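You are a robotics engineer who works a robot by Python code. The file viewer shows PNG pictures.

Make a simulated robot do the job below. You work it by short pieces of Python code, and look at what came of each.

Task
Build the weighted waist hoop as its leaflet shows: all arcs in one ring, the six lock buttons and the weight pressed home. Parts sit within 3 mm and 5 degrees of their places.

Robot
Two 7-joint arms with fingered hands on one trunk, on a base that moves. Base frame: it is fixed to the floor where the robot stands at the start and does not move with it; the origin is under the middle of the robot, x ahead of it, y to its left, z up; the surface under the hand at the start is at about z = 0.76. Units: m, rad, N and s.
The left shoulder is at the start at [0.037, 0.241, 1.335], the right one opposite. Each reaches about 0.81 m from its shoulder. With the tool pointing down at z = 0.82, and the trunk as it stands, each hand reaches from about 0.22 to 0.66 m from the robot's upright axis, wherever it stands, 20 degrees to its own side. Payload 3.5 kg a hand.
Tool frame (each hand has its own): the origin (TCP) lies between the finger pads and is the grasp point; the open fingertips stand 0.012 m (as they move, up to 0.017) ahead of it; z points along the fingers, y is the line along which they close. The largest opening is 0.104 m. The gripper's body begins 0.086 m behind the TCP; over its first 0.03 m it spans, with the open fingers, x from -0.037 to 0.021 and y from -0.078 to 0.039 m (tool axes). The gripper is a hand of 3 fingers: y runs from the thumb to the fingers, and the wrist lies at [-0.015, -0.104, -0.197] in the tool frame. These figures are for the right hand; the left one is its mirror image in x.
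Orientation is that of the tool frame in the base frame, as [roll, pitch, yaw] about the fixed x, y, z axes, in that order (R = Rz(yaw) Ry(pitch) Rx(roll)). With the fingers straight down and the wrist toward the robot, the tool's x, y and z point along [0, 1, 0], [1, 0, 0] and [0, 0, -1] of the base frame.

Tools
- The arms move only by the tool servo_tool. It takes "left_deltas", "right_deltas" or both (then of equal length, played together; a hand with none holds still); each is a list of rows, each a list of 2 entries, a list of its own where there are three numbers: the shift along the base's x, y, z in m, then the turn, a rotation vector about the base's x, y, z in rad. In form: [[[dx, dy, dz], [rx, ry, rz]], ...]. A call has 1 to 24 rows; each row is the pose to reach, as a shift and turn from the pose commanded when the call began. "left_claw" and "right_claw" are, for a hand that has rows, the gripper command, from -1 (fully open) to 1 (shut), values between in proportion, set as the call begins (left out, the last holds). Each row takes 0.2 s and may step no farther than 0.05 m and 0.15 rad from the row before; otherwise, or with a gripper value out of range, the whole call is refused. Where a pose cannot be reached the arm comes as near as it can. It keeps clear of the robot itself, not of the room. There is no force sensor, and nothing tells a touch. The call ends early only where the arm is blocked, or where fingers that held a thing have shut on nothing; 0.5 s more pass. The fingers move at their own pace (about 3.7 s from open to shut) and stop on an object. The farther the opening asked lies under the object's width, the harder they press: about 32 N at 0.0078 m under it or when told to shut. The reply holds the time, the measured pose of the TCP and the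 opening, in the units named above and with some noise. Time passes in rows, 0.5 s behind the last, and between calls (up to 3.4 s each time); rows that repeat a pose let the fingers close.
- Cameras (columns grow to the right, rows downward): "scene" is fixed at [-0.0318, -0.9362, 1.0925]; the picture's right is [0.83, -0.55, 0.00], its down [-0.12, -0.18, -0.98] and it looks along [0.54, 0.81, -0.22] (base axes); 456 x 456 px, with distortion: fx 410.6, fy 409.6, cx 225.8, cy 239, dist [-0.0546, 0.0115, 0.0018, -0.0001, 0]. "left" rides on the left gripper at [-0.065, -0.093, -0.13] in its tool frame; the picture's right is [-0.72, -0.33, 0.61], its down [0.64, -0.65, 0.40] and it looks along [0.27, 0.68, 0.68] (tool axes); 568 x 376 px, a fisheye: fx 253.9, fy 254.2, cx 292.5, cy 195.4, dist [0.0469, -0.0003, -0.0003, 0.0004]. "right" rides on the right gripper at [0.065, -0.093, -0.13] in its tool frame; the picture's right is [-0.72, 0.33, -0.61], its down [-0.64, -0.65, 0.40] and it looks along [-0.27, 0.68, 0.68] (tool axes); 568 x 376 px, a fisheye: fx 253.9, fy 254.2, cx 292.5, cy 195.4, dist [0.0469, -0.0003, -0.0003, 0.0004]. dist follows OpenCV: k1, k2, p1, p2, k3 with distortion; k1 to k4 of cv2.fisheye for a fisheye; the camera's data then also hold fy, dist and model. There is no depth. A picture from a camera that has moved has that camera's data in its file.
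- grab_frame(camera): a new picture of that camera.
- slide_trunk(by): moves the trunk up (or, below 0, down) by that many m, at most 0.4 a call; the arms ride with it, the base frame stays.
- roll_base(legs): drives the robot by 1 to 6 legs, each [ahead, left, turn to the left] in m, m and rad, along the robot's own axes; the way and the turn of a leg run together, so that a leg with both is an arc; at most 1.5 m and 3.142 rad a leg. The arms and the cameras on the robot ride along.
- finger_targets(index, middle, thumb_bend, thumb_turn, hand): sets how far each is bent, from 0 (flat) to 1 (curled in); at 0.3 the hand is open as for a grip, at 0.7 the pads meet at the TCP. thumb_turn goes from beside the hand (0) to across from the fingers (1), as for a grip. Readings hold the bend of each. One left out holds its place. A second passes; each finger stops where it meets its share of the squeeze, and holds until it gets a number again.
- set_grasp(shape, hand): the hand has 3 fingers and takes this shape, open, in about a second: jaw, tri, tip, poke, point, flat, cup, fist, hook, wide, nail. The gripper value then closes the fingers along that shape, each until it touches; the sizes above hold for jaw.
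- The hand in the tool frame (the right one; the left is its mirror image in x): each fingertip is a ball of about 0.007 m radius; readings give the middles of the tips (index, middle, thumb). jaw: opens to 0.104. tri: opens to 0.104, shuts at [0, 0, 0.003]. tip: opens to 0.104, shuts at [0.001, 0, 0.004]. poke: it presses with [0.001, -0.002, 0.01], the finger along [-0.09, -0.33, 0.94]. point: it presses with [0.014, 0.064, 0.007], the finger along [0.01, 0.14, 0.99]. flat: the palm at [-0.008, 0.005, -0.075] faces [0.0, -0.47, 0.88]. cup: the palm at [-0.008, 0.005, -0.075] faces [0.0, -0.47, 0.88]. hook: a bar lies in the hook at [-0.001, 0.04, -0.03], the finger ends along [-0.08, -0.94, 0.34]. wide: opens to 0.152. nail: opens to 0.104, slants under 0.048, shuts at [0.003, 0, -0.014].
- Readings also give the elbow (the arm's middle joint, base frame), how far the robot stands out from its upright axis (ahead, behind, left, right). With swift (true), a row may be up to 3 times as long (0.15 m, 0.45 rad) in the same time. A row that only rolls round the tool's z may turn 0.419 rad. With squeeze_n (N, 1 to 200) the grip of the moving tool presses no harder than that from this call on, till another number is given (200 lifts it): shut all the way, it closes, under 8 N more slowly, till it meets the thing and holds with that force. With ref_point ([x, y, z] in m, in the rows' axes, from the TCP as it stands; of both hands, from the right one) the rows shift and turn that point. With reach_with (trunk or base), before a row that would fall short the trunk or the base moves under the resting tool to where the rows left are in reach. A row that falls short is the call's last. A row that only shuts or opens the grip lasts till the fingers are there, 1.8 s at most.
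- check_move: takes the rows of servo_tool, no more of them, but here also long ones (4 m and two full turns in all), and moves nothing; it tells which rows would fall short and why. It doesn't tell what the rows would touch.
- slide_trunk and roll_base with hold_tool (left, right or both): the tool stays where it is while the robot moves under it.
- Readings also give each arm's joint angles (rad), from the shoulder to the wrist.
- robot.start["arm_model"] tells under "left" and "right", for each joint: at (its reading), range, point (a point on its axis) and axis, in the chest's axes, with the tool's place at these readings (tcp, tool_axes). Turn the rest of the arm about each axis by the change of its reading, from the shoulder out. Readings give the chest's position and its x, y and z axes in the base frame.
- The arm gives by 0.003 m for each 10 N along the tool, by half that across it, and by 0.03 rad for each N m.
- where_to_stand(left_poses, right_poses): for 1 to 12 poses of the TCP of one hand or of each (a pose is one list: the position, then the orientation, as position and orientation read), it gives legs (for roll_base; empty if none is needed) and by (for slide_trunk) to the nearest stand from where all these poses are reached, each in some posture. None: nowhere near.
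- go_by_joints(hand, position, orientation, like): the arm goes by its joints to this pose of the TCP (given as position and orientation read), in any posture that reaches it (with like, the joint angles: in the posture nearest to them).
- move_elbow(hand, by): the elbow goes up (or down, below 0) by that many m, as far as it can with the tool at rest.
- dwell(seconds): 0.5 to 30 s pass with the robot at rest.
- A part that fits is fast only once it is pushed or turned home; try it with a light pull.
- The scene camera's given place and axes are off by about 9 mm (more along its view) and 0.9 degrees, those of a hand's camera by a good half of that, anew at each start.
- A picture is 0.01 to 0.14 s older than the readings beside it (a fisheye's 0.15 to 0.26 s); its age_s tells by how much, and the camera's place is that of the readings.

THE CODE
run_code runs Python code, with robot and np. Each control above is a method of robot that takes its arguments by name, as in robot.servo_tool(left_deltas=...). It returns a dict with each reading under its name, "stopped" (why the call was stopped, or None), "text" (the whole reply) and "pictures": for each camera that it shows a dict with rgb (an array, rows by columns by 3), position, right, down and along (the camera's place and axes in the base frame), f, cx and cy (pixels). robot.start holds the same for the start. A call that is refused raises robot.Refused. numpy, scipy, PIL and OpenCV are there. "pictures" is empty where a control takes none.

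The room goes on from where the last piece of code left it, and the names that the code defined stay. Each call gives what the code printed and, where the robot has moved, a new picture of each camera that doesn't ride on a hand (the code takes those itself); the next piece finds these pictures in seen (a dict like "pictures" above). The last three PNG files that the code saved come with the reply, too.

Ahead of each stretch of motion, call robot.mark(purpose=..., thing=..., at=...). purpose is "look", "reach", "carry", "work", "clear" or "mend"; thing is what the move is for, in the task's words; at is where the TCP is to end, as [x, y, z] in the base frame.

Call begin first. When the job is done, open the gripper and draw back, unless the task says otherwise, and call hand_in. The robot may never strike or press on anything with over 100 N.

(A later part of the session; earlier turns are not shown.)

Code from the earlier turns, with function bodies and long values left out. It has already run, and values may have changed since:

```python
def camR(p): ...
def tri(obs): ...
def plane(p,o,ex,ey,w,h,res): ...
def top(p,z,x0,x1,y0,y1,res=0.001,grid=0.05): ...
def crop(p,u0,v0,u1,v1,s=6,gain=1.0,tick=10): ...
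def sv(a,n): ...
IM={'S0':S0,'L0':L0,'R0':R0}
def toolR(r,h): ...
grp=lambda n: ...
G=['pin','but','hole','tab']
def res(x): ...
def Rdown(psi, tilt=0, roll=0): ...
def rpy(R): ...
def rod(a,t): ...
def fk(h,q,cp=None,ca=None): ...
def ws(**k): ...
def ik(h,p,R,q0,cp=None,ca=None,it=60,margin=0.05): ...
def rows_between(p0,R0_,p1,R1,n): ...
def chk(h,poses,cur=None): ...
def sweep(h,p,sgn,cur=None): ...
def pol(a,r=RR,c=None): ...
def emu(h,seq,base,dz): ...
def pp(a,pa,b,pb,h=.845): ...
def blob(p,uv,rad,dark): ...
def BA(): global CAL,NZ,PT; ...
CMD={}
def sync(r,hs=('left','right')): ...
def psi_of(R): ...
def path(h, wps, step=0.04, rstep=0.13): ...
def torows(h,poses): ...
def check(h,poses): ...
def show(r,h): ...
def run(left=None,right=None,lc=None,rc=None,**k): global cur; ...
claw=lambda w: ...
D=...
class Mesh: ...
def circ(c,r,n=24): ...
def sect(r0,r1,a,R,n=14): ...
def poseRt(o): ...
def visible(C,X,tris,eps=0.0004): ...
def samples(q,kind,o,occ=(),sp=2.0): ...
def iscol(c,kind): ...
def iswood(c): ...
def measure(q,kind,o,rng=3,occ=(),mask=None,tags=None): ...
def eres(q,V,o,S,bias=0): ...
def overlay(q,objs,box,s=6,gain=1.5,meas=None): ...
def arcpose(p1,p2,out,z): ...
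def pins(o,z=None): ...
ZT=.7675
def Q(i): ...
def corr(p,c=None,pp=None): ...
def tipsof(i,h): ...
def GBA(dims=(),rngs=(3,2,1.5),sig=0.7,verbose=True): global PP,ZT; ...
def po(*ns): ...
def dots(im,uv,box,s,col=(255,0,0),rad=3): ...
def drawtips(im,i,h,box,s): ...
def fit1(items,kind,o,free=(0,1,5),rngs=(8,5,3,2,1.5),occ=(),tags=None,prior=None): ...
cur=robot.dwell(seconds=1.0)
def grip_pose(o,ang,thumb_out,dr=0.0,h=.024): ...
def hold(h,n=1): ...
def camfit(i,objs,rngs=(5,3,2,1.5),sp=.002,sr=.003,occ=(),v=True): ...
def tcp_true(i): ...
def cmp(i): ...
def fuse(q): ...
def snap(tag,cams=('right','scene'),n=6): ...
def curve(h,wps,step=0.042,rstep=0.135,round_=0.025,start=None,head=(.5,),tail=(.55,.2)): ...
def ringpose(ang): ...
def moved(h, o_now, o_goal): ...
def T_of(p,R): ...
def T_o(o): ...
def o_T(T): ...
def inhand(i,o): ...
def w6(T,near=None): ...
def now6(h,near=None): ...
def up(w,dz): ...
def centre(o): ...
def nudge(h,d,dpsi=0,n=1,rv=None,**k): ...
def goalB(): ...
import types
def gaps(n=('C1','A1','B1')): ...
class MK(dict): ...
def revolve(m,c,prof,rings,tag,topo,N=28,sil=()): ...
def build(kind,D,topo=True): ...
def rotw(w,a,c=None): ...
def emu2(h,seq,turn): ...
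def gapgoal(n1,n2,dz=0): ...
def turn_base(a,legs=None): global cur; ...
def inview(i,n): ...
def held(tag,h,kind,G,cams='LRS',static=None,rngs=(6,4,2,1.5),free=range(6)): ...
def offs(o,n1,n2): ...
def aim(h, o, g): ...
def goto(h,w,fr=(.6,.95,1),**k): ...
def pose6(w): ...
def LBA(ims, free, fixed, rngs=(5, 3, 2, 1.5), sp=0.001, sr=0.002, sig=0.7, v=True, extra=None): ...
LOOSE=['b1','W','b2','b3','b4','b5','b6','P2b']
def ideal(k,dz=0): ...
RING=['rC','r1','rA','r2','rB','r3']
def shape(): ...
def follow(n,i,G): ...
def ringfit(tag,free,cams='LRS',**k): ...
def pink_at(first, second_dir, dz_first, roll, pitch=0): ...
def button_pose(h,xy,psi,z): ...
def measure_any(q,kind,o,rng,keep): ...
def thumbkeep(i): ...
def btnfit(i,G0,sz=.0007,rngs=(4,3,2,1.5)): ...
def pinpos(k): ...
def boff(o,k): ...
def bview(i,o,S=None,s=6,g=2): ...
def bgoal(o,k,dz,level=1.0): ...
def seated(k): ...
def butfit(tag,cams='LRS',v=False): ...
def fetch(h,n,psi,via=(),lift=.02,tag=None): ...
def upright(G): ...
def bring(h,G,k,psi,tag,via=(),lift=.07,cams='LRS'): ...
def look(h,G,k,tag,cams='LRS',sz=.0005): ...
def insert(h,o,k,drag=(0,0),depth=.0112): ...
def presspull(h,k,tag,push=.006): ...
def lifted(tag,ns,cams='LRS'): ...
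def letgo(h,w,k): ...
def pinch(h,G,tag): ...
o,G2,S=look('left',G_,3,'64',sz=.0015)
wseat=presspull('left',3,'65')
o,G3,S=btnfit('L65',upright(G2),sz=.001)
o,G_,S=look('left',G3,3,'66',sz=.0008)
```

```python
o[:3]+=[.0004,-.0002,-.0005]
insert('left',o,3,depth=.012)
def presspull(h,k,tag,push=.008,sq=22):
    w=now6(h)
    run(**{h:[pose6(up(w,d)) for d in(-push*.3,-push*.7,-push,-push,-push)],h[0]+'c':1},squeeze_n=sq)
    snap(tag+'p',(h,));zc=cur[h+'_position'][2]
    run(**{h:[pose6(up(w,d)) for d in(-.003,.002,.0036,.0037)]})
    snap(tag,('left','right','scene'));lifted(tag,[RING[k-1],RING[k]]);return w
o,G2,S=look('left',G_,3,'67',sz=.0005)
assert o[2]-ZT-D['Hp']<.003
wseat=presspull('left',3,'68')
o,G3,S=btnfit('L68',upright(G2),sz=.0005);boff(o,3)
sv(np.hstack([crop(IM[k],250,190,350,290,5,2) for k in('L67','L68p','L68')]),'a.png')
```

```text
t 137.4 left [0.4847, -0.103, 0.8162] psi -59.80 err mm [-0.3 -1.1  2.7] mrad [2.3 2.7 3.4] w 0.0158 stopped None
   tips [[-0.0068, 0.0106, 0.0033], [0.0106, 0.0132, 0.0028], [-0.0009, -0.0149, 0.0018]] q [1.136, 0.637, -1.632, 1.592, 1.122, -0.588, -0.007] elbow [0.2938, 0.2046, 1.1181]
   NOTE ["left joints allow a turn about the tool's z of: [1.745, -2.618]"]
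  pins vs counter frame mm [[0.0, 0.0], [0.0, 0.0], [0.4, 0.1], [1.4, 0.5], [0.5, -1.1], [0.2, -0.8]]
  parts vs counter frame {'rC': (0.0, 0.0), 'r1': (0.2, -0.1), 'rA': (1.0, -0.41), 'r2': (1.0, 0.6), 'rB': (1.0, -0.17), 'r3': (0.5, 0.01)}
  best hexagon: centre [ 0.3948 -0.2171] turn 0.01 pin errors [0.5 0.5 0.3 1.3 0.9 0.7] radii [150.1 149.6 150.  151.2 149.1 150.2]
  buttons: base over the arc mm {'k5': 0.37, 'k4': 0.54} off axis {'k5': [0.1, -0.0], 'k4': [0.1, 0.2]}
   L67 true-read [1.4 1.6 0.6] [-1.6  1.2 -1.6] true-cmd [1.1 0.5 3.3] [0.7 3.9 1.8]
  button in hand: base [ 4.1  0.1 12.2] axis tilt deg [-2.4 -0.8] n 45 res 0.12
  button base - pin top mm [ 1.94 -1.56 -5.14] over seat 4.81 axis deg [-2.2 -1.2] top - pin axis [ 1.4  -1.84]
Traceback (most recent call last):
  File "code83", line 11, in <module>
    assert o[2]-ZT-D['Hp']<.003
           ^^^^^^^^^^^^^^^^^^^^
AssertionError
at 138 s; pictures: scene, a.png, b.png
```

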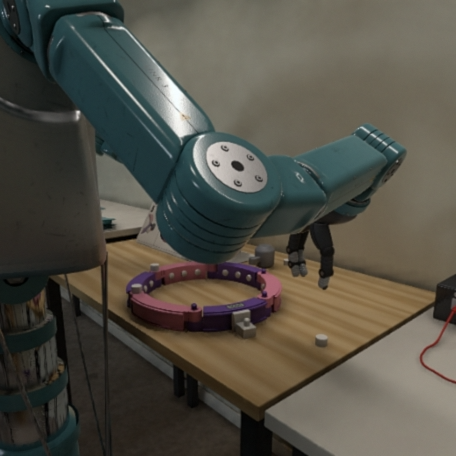

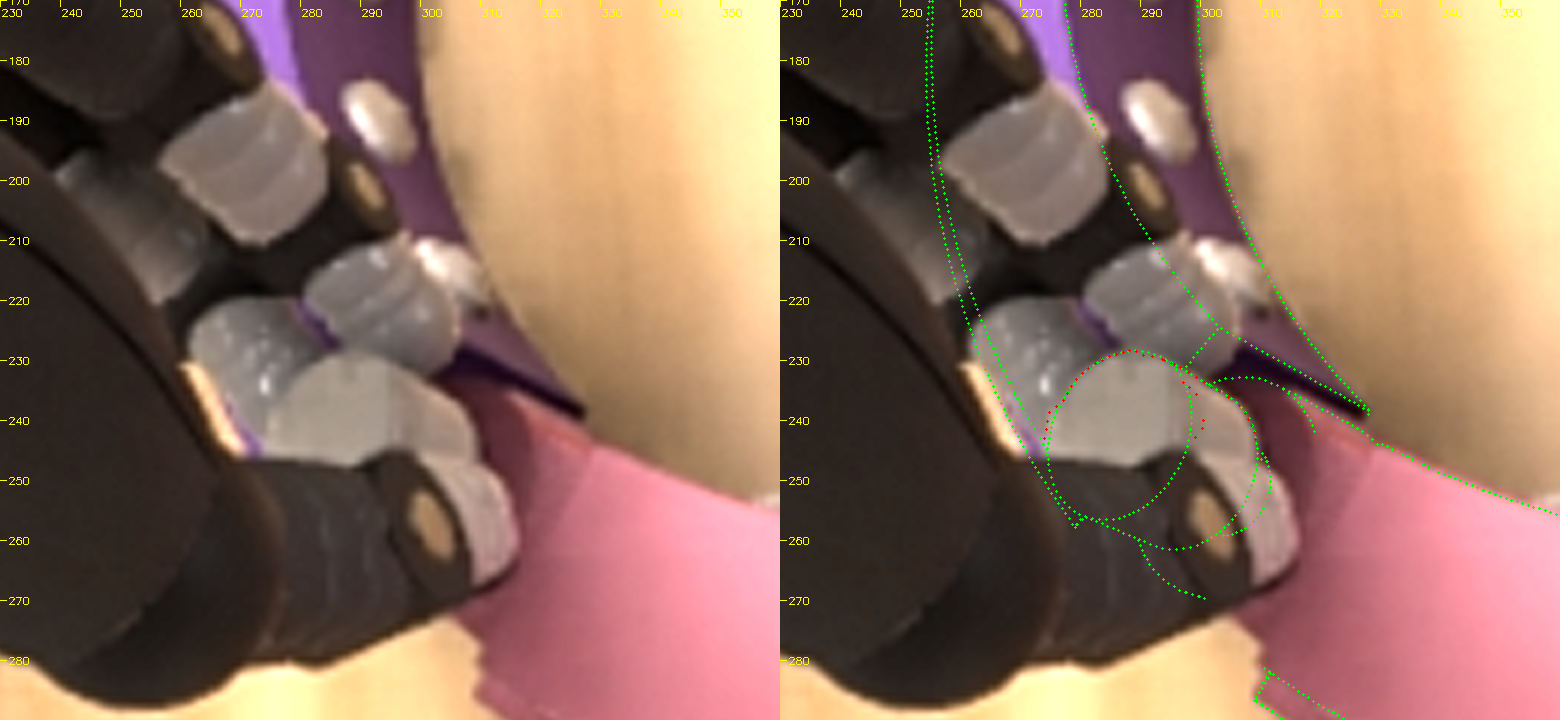

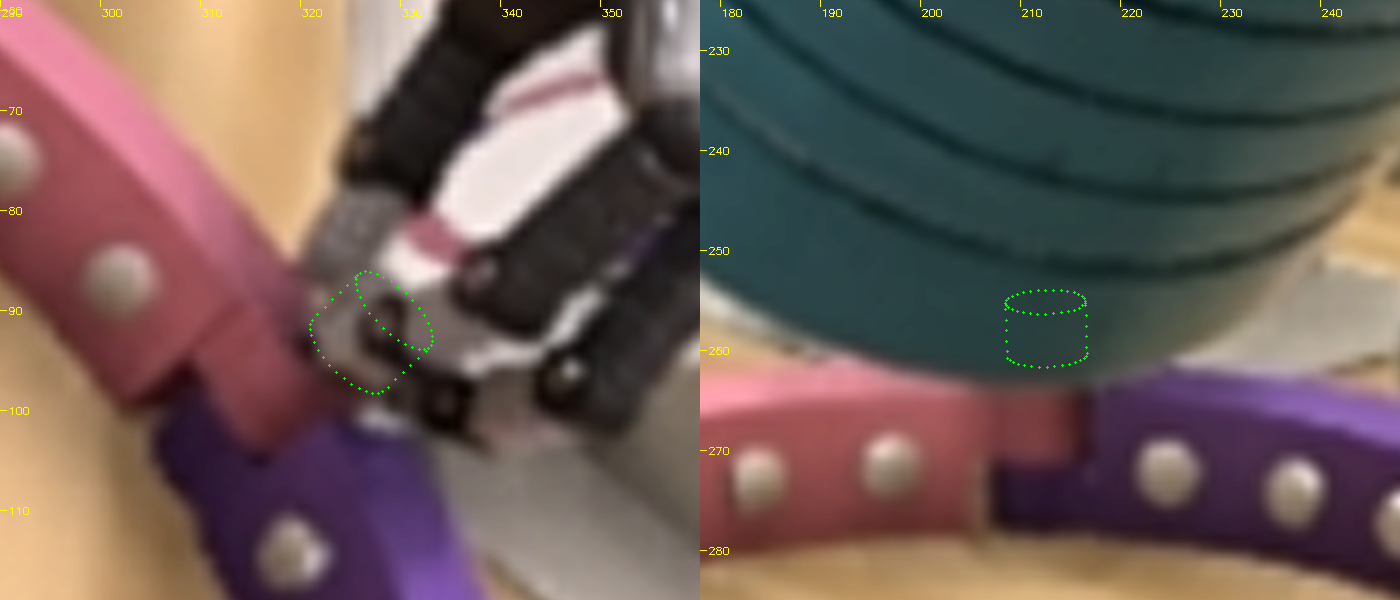

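```python
import inspect
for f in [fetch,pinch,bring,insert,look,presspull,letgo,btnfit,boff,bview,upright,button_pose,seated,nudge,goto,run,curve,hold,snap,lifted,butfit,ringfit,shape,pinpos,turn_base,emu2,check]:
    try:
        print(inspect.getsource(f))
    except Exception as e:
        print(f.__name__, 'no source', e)
```

```text
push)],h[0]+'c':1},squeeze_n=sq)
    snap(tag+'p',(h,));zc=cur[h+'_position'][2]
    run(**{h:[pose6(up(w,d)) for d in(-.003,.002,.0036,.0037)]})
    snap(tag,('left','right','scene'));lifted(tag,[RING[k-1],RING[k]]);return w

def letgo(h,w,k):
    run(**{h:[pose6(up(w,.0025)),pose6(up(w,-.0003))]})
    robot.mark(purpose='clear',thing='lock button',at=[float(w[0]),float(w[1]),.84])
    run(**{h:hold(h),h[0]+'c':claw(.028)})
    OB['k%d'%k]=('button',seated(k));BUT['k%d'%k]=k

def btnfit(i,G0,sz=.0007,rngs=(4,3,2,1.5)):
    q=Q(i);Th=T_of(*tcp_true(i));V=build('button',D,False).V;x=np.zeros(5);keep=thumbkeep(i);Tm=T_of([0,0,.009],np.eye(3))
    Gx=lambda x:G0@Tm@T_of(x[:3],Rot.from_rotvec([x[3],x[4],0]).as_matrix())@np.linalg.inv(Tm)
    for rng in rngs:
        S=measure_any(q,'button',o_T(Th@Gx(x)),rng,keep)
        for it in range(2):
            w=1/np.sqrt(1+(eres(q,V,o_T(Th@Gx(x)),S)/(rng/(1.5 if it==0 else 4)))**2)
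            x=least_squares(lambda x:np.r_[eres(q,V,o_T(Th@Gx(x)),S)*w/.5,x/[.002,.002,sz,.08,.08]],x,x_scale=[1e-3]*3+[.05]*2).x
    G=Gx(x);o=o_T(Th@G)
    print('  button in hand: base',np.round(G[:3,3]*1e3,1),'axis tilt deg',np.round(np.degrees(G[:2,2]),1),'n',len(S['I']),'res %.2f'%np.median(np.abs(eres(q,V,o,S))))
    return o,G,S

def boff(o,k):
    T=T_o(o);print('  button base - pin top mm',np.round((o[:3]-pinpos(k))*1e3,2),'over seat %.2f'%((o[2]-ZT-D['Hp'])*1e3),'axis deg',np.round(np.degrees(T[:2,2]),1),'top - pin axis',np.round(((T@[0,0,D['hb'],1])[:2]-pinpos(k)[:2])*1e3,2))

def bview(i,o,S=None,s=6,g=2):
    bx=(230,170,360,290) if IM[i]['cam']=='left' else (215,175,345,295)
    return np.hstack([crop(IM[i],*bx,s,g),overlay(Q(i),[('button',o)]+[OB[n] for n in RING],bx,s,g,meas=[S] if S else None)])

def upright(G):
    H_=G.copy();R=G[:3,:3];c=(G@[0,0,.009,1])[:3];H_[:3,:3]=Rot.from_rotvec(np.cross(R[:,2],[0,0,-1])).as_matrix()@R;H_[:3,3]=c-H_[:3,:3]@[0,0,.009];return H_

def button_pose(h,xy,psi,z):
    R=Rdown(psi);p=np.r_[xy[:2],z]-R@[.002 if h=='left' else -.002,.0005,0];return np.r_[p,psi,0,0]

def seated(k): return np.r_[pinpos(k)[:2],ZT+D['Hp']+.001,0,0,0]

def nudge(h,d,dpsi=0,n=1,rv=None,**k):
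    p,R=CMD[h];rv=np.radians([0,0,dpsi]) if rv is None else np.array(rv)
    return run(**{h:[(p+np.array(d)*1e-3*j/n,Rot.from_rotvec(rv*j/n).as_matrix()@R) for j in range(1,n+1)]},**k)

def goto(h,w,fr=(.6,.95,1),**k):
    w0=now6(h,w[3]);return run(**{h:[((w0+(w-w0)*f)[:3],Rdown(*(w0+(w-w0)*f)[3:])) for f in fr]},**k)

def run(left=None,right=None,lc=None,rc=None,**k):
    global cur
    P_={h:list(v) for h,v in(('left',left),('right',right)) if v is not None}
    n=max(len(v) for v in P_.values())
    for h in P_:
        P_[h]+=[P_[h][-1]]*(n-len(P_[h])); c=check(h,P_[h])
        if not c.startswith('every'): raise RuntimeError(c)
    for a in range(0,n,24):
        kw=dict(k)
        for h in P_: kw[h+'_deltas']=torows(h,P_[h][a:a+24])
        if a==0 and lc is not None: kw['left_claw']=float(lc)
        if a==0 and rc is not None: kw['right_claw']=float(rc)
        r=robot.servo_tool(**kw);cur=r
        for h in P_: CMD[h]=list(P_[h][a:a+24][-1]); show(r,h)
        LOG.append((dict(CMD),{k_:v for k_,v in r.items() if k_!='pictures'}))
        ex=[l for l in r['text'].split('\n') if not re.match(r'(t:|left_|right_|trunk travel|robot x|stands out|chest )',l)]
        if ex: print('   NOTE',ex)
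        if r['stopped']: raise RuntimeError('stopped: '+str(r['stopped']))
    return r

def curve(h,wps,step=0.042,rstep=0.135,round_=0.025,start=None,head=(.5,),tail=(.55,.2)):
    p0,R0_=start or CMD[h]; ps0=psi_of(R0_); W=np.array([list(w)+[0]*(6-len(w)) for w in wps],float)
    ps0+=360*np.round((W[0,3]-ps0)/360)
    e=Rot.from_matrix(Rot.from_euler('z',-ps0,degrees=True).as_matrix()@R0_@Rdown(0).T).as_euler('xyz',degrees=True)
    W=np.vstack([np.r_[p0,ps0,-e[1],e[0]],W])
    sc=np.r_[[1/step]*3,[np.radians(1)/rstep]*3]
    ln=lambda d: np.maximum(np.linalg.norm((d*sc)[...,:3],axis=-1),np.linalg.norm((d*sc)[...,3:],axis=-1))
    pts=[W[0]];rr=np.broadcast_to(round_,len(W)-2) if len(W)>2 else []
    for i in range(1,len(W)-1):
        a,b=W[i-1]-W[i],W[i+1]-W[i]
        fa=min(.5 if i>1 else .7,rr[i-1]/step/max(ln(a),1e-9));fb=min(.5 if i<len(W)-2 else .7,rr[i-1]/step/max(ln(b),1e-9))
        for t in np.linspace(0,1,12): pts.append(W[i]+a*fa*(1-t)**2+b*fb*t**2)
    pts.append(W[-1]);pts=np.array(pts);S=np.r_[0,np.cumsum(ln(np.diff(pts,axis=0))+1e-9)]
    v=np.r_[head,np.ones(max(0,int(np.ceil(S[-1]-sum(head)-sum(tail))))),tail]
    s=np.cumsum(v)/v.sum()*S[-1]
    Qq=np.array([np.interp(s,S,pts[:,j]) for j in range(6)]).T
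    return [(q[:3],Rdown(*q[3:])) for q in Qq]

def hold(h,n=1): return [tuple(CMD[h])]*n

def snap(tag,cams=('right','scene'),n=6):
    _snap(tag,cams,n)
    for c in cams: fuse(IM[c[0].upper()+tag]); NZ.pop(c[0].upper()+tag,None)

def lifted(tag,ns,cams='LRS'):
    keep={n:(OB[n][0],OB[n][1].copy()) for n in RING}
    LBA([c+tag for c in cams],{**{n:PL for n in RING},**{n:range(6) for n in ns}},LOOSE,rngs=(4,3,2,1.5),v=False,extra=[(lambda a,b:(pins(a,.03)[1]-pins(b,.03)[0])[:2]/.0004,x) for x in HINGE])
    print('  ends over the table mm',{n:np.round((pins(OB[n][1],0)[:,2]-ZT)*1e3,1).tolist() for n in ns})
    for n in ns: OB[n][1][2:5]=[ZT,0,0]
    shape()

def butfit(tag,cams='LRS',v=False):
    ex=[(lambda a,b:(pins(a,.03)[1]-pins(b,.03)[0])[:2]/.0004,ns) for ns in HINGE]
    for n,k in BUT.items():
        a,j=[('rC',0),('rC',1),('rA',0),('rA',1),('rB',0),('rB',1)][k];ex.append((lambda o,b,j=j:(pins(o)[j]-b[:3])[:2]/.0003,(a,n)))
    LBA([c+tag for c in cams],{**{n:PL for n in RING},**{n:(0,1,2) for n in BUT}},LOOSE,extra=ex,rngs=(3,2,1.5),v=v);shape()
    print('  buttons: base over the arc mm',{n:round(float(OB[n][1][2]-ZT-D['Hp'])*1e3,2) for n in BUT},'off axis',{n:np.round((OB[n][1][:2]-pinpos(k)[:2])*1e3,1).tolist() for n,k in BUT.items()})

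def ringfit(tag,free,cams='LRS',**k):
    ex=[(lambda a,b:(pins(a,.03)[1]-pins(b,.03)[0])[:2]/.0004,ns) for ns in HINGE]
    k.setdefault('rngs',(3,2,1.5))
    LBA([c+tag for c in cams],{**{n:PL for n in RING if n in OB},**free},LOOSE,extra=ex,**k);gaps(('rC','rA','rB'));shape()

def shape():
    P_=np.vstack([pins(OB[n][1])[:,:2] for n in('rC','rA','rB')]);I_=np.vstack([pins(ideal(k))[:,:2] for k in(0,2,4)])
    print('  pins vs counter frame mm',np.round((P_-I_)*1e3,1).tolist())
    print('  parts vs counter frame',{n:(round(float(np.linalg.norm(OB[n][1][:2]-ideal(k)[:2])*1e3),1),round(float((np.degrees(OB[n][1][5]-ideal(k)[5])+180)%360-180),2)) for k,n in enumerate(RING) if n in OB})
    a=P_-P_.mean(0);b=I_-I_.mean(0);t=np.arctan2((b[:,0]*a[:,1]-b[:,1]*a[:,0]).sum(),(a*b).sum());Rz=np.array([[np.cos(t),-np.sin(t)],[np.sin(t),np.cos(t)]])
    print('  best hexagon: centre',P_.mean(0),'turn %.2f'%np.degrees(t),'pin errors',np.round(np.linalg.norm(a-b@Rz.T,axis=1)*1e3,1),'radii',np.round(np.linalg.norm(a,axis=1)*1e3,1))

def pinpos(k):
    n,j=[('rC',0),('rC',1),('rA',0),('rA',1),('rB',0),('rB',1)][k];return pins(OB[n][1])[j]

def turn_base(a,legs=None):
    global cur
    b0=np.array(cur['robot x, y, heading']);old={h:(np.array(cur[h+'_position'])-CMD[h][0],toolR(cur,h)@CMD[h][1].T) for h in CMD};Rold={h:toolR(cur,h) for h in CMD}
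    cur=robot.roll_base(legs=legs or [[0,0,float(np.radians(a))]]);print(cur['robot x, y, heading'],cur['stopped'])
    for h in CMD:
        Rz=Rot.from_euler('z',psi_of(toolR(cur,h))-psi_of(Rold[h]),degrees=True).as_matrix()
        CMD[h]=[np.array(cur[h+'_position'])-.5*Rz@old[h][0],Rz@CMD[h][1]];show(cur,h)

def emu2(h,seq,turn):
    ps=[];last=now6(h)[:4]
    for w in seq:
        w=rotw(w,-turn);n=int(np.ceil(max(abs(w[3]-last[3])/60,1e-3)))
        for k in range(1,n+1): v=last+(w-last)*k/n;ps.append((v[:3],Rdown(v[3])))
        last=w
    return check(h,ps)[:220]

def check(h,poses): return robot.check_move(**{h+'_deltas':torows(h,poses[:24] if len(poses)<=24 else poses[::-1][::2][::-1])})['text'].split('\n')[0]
at 138 s; pictures: none, as the robot has not moved
```

```python
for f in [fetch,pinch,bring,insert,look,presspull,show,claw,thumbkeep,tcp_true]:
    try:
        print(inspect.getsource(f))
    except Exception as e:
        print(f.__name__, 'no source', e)
print(D)
snap('68',('left','right','scene'))
o,G,S=btnfit('L68',G,sz=.002);boff(o,3)
sv(bview('L68',o,S),'a.png') if 'name' in inspect.signature(sv).parameters or True else None
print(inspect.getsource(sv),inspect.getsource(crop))
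```

```text
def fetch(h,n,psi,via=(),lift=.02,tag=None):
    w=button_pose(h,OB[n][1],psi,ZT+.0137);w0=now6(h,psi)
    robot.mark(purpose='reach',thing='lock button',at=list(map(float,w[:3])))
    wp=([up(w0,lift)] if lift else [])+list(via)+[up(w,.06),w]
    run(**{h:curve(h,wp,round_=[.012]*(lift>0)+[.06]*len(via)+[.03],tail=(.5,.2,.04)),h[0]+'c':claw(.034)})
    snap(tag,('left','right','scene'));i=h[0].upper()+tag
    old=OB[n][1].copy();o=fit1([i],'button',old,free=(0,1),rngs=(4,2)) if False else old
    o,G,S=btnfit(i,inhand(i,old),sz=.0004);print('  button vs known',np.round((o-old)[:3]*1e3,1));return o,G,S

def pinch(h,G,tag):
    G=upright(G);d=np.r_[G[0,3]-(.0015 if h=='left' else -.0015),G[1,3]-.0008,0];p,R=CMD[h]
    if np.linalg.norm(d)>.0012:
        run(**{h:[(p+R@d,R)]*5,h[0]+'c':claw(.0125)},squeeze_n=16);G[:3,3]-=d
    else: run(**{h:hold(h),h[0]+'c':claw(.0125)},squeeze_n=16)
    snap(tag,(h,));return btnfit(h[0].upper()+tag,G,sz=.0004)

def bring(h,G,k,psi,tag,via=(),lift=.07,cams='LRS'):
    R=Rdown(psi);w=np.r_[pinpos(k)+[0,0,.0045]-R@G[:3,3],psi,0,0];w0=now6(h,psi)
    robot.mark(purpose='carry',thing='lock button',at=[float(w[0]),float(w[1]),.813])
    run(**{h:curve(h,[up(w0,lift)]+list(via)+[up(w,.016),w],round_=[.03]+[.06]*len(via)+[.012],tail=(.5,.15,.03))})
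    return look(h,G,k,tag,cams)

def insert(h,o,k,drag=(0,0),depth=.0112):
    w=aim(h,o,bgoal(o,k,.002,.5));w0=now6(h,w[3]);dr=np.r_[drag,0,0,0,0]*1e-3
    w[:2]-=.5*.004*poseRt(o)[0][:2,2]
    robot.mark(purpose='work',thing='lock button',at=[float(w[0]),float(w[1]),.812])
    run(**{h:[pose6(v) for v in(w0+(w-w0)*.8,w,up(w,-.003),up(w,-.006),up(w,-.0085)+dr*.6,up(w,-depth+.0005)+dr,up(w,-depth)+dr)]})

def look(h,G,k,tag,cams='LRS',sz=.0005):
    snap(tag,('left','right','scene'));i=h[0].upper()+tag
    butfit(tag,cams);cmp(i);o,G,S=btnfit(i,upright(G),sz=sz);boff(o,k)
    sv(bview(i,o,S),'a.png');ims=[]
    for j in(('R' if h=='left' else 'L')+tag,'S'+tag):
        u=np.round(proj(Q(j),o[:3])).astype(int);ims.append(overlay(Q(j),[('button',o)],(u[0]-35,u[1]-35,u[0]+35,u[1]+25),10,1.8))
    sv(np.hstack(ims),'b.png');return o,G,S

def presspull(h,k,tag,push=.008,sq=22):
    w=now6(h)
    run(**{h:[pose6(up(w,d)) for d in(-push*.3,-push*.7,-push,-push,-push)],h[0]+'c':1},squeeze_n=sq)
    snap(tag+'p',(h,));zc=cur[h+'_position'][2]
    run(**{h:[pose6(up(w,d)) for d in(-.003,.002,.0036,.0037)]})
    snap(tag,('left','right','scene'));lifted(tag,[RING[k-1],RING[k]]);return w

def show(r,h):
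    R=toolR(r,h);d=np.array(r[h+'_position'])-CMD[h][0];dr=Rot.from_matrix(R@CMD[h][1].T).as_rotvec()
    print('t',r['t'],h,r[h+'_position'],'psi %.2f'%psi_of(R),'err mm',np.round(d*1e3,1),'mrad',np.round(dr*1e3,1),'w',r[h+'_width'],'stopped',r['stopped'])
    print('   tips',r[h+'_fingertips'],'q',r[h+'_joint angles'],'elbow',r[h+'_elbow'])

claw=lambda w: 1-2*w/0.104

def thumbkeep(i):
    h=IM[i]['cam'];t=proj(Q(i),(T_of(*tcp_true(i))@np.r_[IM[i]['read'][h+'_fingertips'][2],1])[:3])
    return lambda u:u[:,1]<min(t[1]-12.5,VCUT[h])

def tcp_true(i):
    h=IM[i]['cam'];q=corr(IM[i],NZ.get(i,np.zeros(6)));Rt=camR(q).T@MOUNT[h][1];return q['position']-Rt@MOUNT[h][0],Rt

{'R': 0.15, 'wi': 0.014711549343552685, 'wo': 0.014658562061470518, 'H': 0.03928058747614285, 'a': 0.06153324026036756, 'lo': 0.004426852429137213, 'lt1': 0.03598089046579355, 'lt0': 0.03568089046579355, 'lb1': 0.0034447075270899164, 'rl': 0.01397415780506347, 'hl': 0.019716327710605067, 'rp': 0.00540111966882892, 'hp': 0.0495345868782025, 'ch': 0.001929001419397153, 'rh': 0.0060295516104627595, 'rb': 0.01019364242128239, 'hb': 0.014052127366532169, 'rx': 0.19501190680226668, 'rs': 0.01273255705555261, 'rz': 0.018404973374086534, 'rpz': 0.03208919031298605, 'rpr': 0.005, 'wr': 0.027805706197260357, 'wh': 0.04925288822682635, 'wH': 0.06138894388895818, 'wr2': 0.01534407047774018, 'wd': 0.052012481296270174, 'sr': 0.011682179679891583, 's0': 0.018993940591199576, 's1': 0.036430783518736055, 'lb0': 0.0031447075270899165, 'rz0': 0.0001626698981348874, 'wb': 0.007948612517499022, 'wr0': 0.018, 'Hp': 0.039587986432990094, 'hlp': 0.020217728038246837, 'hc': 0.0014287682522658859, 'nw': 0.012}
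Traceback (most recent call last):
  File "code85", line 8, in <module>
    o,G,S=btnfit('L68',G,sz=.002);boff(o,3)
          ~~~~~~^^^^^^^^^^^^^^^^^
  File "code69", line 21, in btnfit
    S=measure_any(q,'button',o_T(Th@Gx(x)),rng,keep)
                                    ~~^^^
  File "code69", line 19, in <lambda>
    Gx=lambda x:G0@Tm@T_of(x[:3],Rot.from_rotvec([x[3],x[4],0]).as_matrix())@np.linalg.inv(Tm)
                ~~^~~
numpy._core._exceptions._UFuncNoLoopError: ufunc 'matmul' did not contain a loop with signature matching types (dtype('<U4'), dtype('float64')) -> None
at 138 s; pictures: none, as the robot has not moved
```

```python
print(np.round(G_,4),np.round(G2,4),np.round(G3,4),sep='\n')
print(wseat, now6('left'))
o,Gb,S=look('left',G_,3,'68',sz=.002)
sv(np.hstack([crop(IM['R68'],0,0,568,376,2,1.5,tick=50)]),'c.png')
```

```text
[[ 0.829   0.5591  0.0087  0.0025]
 [ 0.5592 -0.8289 -0.0136 -0.0011]
 [-0.0005  0.0162 -0.9999  0.0124]
 [ 0.      0.      0.      1.    ]]
[[ 0.8281  0.5589 -0.042   0.0041]
 [ 0.5589 -0.8291 -0.0137  0.0001]
 [-0.0425 -0.0122 -0.999   0.0122]
 [ 0.      0.      0.      1.    ]]
[[ 0.829   0.5592 -0.0095  0.003 ]
 [ 0.559  -0.829  -0.017  -0.001 ]
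 [-0.0174  0.0088 -0.9998  0.0126]
 [ 0.      0.      0.      1.    ]]
[  0.4839  -0.1013   0.8149 -60.0007  -0.4052  -0.1951] [  0.485   -0.1019   0.8135 -59.9971  -0.5289   0.2396]
  pins vs counter frame mm [[0.0, 0.0], [0.0, 0.0], [0.4, 0.1], [1.5, 0.5], [0.5, -1.1], [0.2, -0.8]]
  parts vs counter frame {'rC': (0.0, 0.0), 'r1': (0.2, -0.11), 'rA': (1.0, -0.42), 'r2': (1.0, 0.59), 'rB': (1.0, -0.17), 'r3': (0.5, 0.02)}
  best hexagon: centre [ 0.3948 -0.2171] turn 0.00 pin errors [0.5 0.5 0.3 1.3 0.9 0.7] radii [150.1 149.6 150.  151.2 149.1 150.2]
  buttons: base over the arc mm {'k5': 0.37, 'k4': 0.54} off axis {'k5': [0.1, -0.0], 'k4': [0.1, 0.2]}
   L68 true-read [1.4 1.6 0.6] [-1.6  1.1 -1.6] true-cmd [1.1 0.5 3.3] [0.7 3.8 1.8]
  button in hand: base [ 3.4 -1.2 10.7] axis tilt deg [-3.1 -1.1] n 47 res 0.16
  button base - pin top mm [ 0.67 -0.82 -3.55] over seat 6.40 axis deg [-2.9 -1.2] top - pin axis [-0.05 -1.11]
at 138 s; pictures: a.png, b.png, c.png
```

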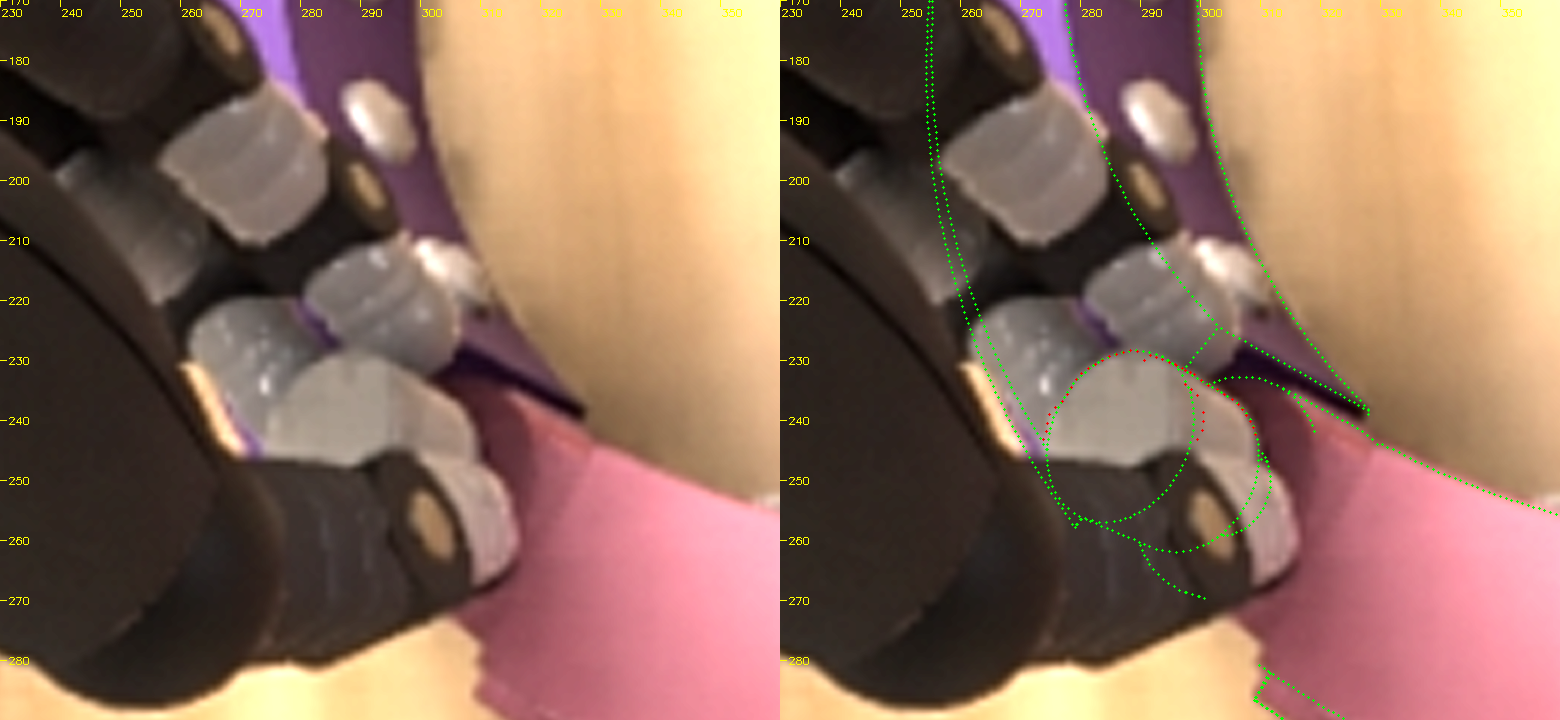

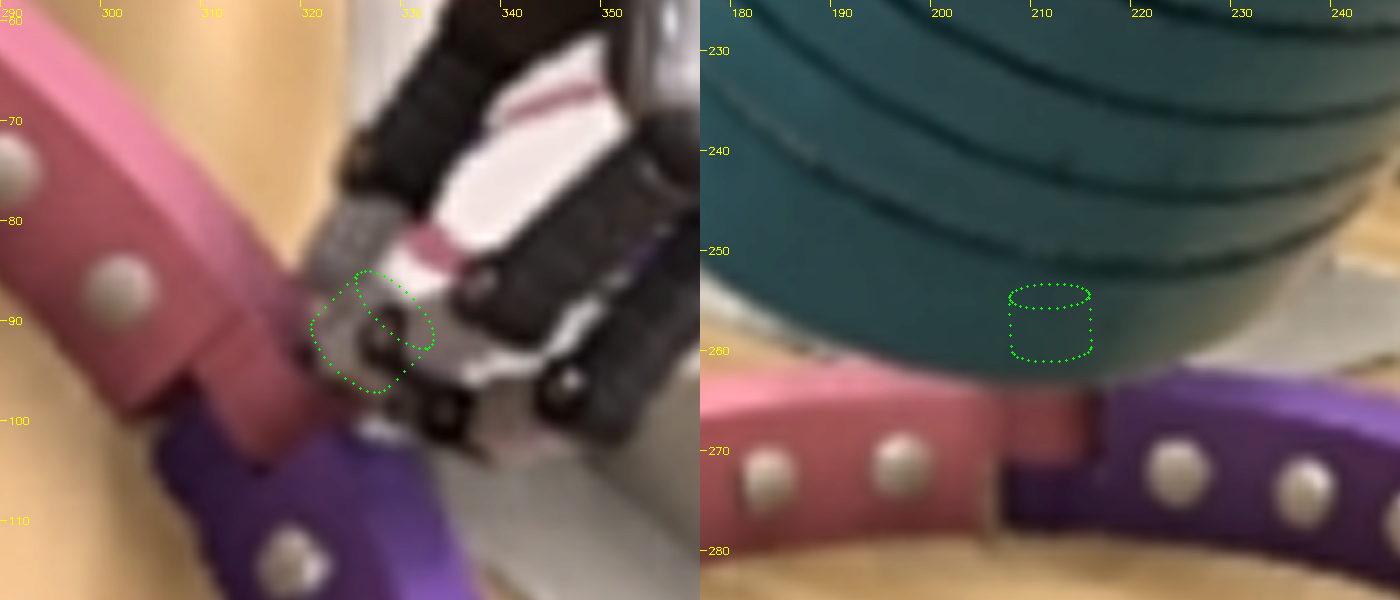

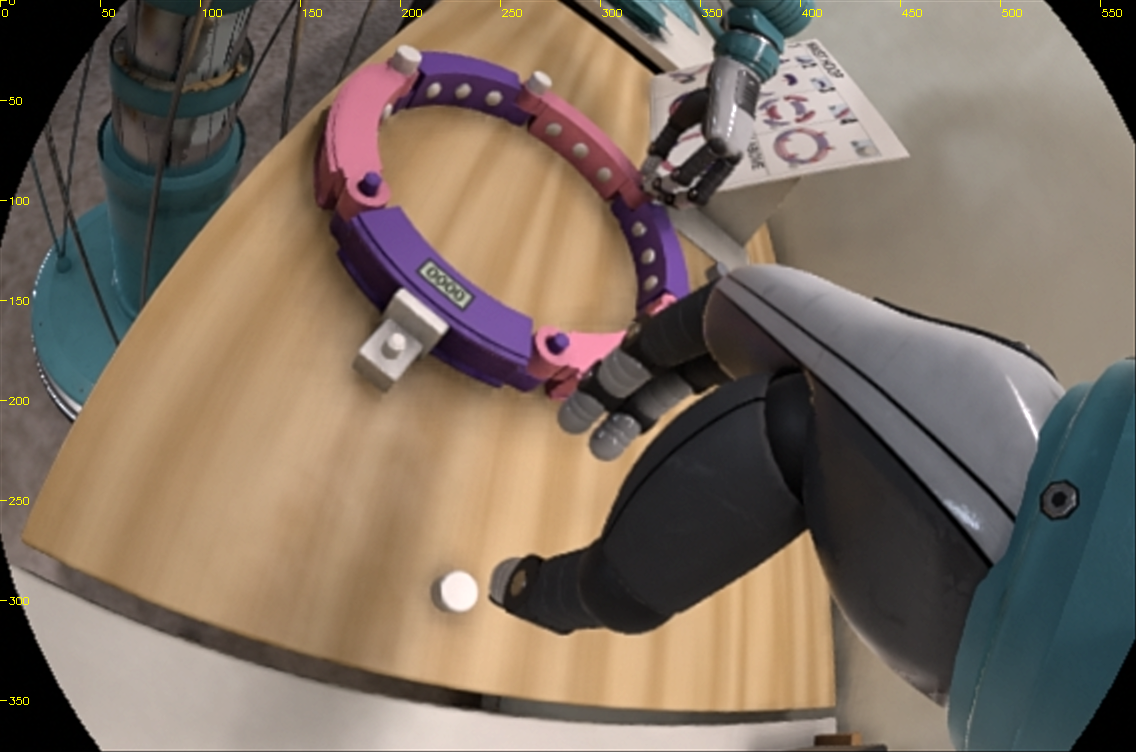

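```python
h='left'
w0=now6(h)
w=aim(h,o,bgoal(o,3,-.0035,.5));w[2]=w0[2]
print(w0,w)
w[:2]=w0[:2]+(w[:2]-w0[:2])*1.0
robot.mark(purpose='mend',thing='lock button',at=[float(w[0]),float(w[1]),.811])
run(left=[pose6(v) for v in (up(w0+(w-w0)*.6,.0025),up(w,.003),up(w,.001),up(w,-.0015),up(w,-.003),up(w,-.0033))])
o,Gb,S=look(h,Gb,3,'69',sz=.001)
```

```text
[  0.485   -0.1019   0.8135 -59.9971  -0.5289   0.2396] [  0.4845  -0.101    0.8135 -60.0144  -0.7332  -1.3268]
t 139.4 left [0.485, -0.1003, 0.8123] psi -59.88 err mm [0.5 0.7 2.1] mrad [0.8 0.3 2.3] w 0.0147 stopped None
   tips [[-0.0068, 0.0106, 0.0033], [0.0109, 0.0131, 0.0037], [-0.0007, -0.0157, 0.0036]] q [1.133, 0.634, -1.634, 1.562, 1.187, -0.576, -0.059] elbow [0.2937, 0.2037, 1.1172]
   NOTE ["left joints allow a turn about the tool's z of: [0.0, -3.316]"]
  pins vs counter frame mm [[0.0, 0.0], [0.0, 0.0], [0.1, 0.3], [2.0, 1.1], [0.9, -1.5], [0.1, -0.9]]
  parts vs counter frame {'rC': (0.0, 0.0), 'r1': (0.1, -0.04), 'rA': (1.2, -0.78), 'r2': (1.2, 0.99), 'rB': (1.2, -0.37), 'r3': (0.5, 0.04)}
  best hexagon: centre [ 0.3948 -0.217 ] turn -0.00 pin errors [0.5 0.5 0.6 1.9 1.4 0.8] radii [150.2 149.7 149.5 151.9 148.6 150.3]
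  buttons: base over the arc mm {'k5': 0.42, 'k4': 0.76} off axis {'k5': [0.1, -0.0], 'k4': [0.1, 0.1]}
   L69 true-read [ 0.5  0.4 -0.1] [-0.7  1.1  0.3] true-cmd [0.9 1.1 2. ] [0.1 1.4 2.6]
  button in hand: base [ 3.6 -1.5 10.6] axis tilt deg [-1.2 -1.1] n 45 res 0.16
  button base - pin top mm [-0.57  0.41 -8.19] over seat 1.76 axis deg [0.  0.4] top - pin axis [-0.57  0.5 ]
at 139 s; pictures: scene, a.png, b.png
```

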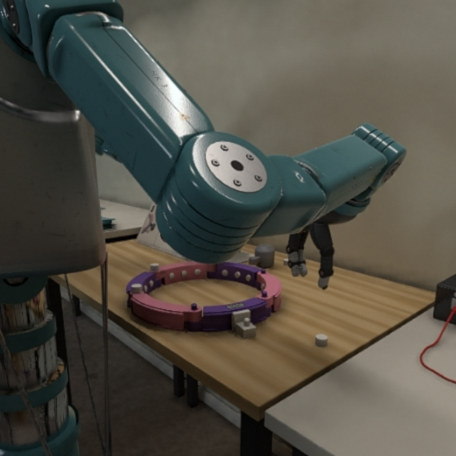

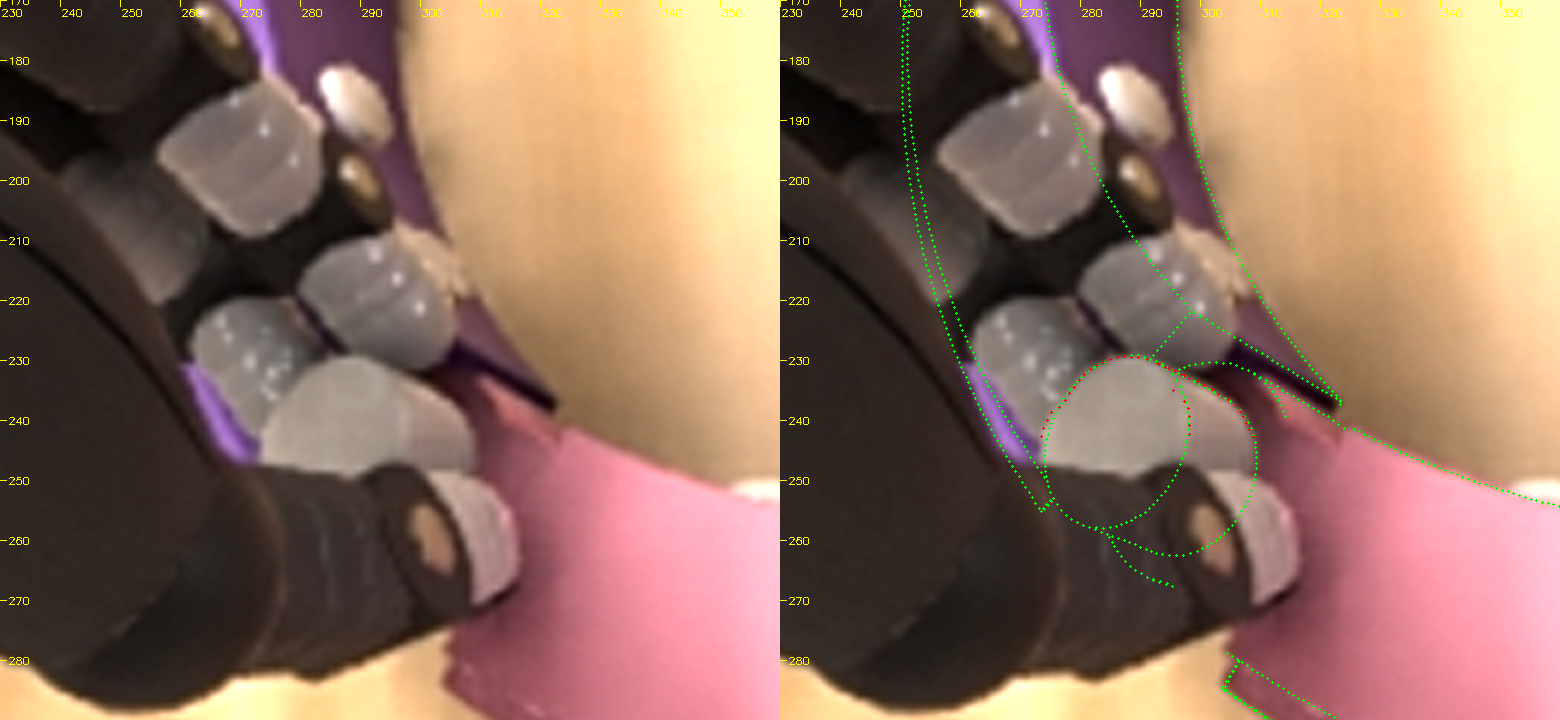

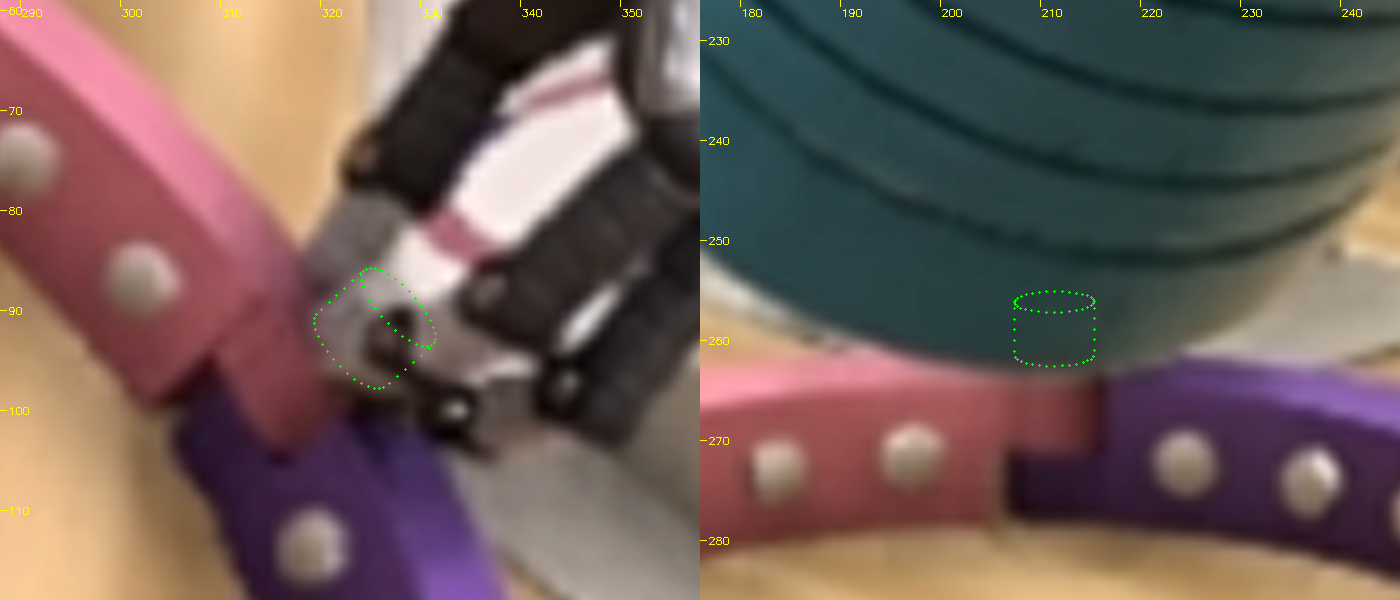

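```python
w=now6(h)
robot.mark(purpose='work',thing='lock button',at=[float(w[0]),float(w[1]),.811])
run(left=[pose6(up(w,d)) for d in(-.0015,-.004,-.006,-.0062,-.0062)],lc=1,squeeze_n=26)
o,Gb,S=look(h,Gb,3,'70',sz=.001)
```

```text
t 140.6 left [0.4844, -0.1008, 0.8109] psi -59.88 err mm [-0.1  0.2  6.9] mrad [ 0.4 -1.1  2.4] w 0.0119 stopped None
   tips [[-0.0073, 0.0066, 0.002], [0.0106, 0.0129, 0.0028], [-0.0026, -0.0121, 0.0015]] q [1.129, 0.628, -1.632, 1.553, 1.19, -0.571, -0.066] elbow [0.2954, 0.203, 1.1205]
   NOTE ["left joints allow a turn about the tool's z of: [0.0, -3.142]"]
  pins vs counter frame mm [[0.0, 0.0], [0.0, 0.0], [0.9, -0.0], [2.7, 0.7], [1.6, -1.8], [0.2, -0.7]]
  parts vs counter frame {'rC': (0.0, 0.0), 'r1': (0.0, -0.2), 'rA': (1.9, -0.73), 'r2': (1.9, 1.04), 'rB': (1.5, -0.67), 'r3': (0.5, 0.01)}
  best hexagon: centre [ 0.3951 -0.2171] turn -0.10 pin errors [0.7 0.8 0.6 2.  1.7 1. ] radii [150.3 149.4 150.  151.9 148.4 150.7]
  buttons: base over the arc mm {'k5': 0.41, 'k4': 0.75} off axis {'k5': [0.1, -0.0], 'k4': [0.2, 0.2]}
   L70 true-read [1.9 0.6 0. ] [-1.8 -0.2  0.4] true-cmd [1.8 0.8 6.9] [-1.4 -1.3  2.7]
  button in hand: base [ 4.7 -0.3  9.8] axis tilt deg [-2.3 -0.4] n 38 res 0.18
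  button base - pin top mm [ 1.19 -0.13 -8.64] over seat 1.30 axis deg [-0.8 -0.7] top - pin axis [ 1.01 -0.31]
at 141 s; pictures: scene, a.png, b.png
```

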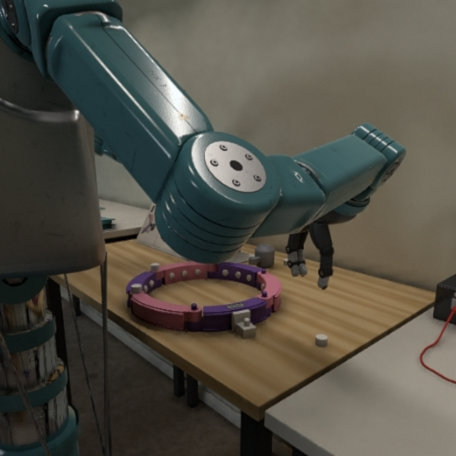

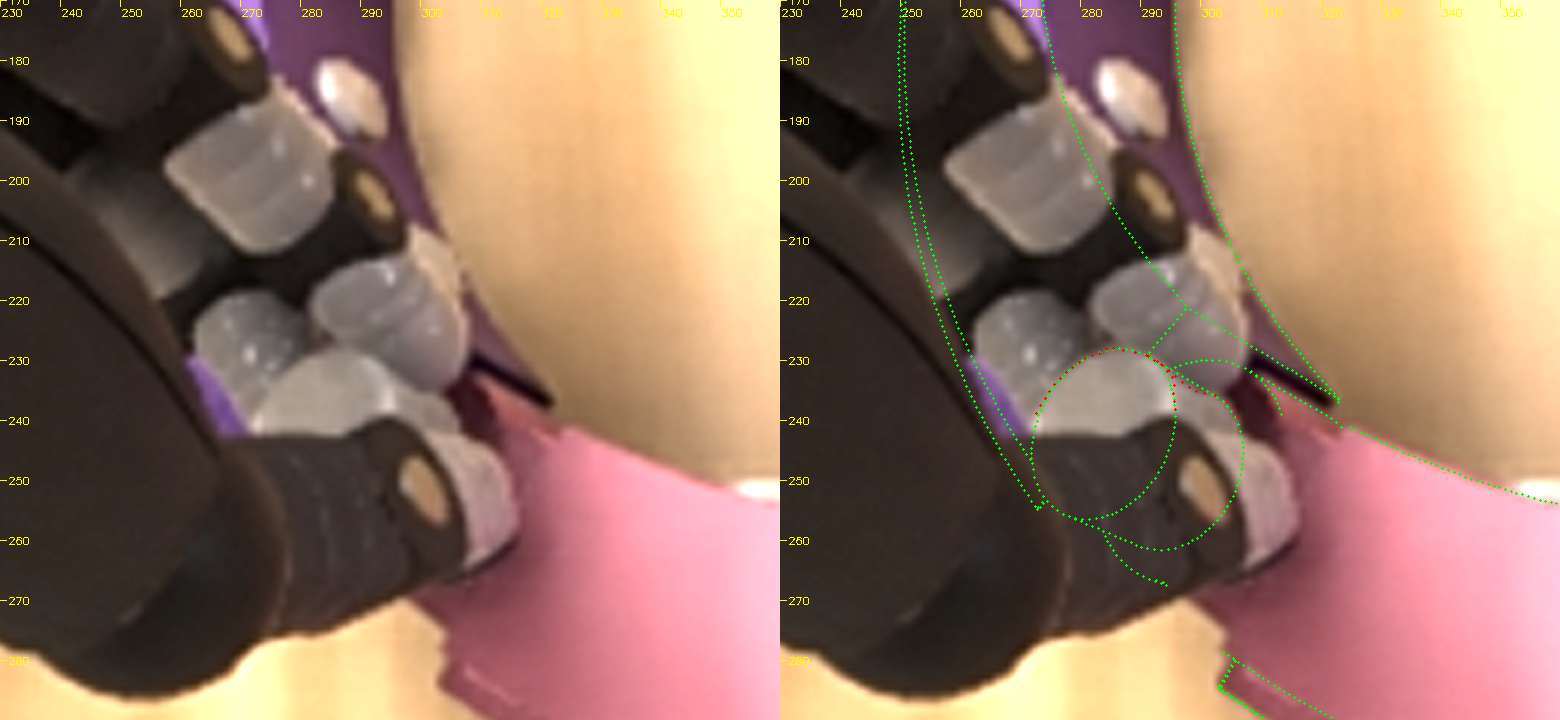

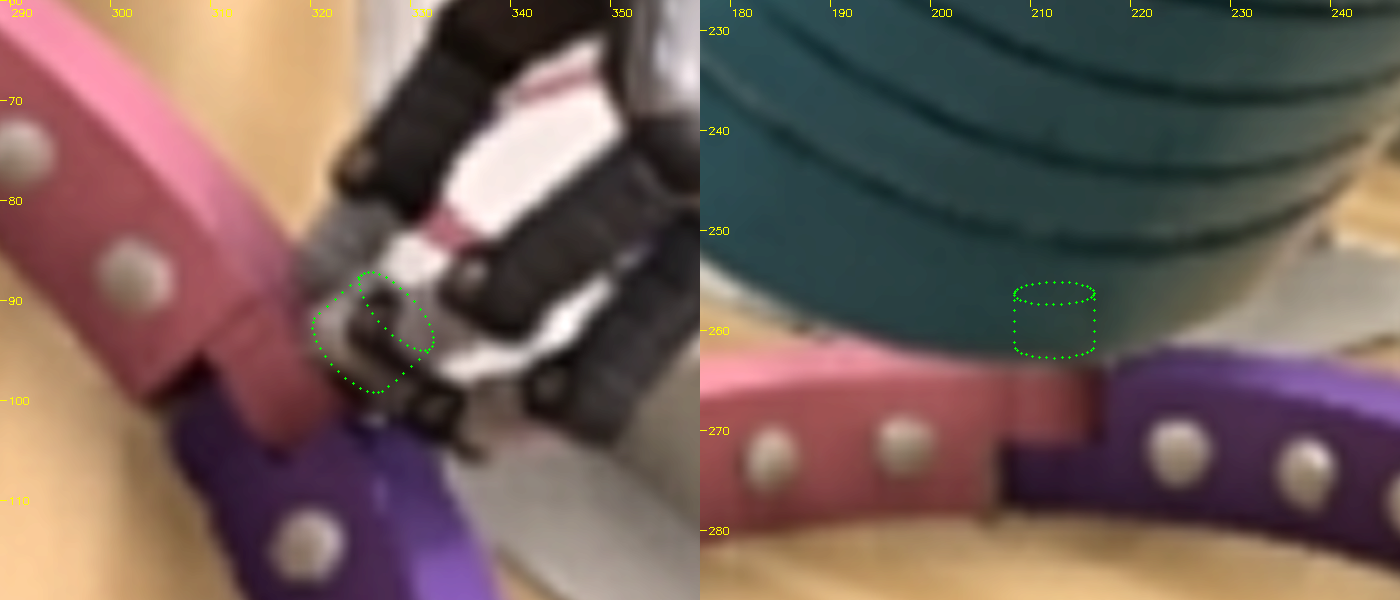

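```python
w=now6(h);w[2]=.8115;dr=np.array([-.002,-.0006,0,0,0,0])
run(left=[pose6(v) for v in(up(w,-.003),up(w,.002)+dr*.3,up(w,.0036)+dr*.9,up(w,.0037)+dr)],squeeze_n=20)
wseat=w+dr
snap('71',('left','right','scene'));lifted('71',[RING[2],RING[3]])
o,Gb,S=btnfit('L71',Gb,sz=.001);boff(o,3)
sv(np.hstack([crop(IM[i],230,170,360,290,6,2) for i in('L70','L71')]),'a.png')
sv(np.hstack([crop(IM[i],280,50,360,140,8,2) for i in('R70','R71')]),'b.png')
```

```text
t 142.0 left [0.4812, -0.1002, 0.8147] psi -59.82 err mm [-1.3  1.4 -0.5] mrad [-2.1  3.2  3.4] w 0.0114 stopped None
   tips [[-0.0056, 0.0078, 0.0015], [0.0122, 0.0145, 0.0051], [-0.0008, -0.0132, 0.0022]] q [1.133, 0.641, -1.628, 1.583, 1.175, -0.586, -0.044] elbow [0.2953, 0.2033, 1.1195]
   NOTE ["left joints allow a turn about the tool's z of: [1.571, -3.316]"]
  ends over the table mm {'rA': [0.3, 0.0], 'r2': [-0.0, -0.6]}
  pins vs counter frame mm [[0.0, 0.0], [0.0, 0.0], [0.8, 0.1], [2.2, 0.7], [1.3, -1.4], [0.2, -0.6]]
  parts vs counter frame {'rC': (0.0, 0.0), 'r1': (0.1, -0.13), 'rA': (1.6, -0.58), 'r2': (1.6, 0.68), 'rB': (1.2, -0.53), 'r3': (0.4, -0.0)}
  best hexagon: centre [ 0.3951 -0.217 ] turn -0.08 pin errors [0.6 0.6 0.5 1.6 1.3 0.8] radii [150.3 149.5 150.  151.6 148.7 150.5]
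  button in hand: base [ 6.3 -1.   9.5] axis tilt deg [-0.4 -1. ] n 37 res 0.54
  button base - pin top mm [-0.36  1.42 -4.62] over seat 5.33 axis deg [0.8 0.8] top - pin axis [-0.15  1.61]
at 142 s; pictures: scene, a.png, b.png
```

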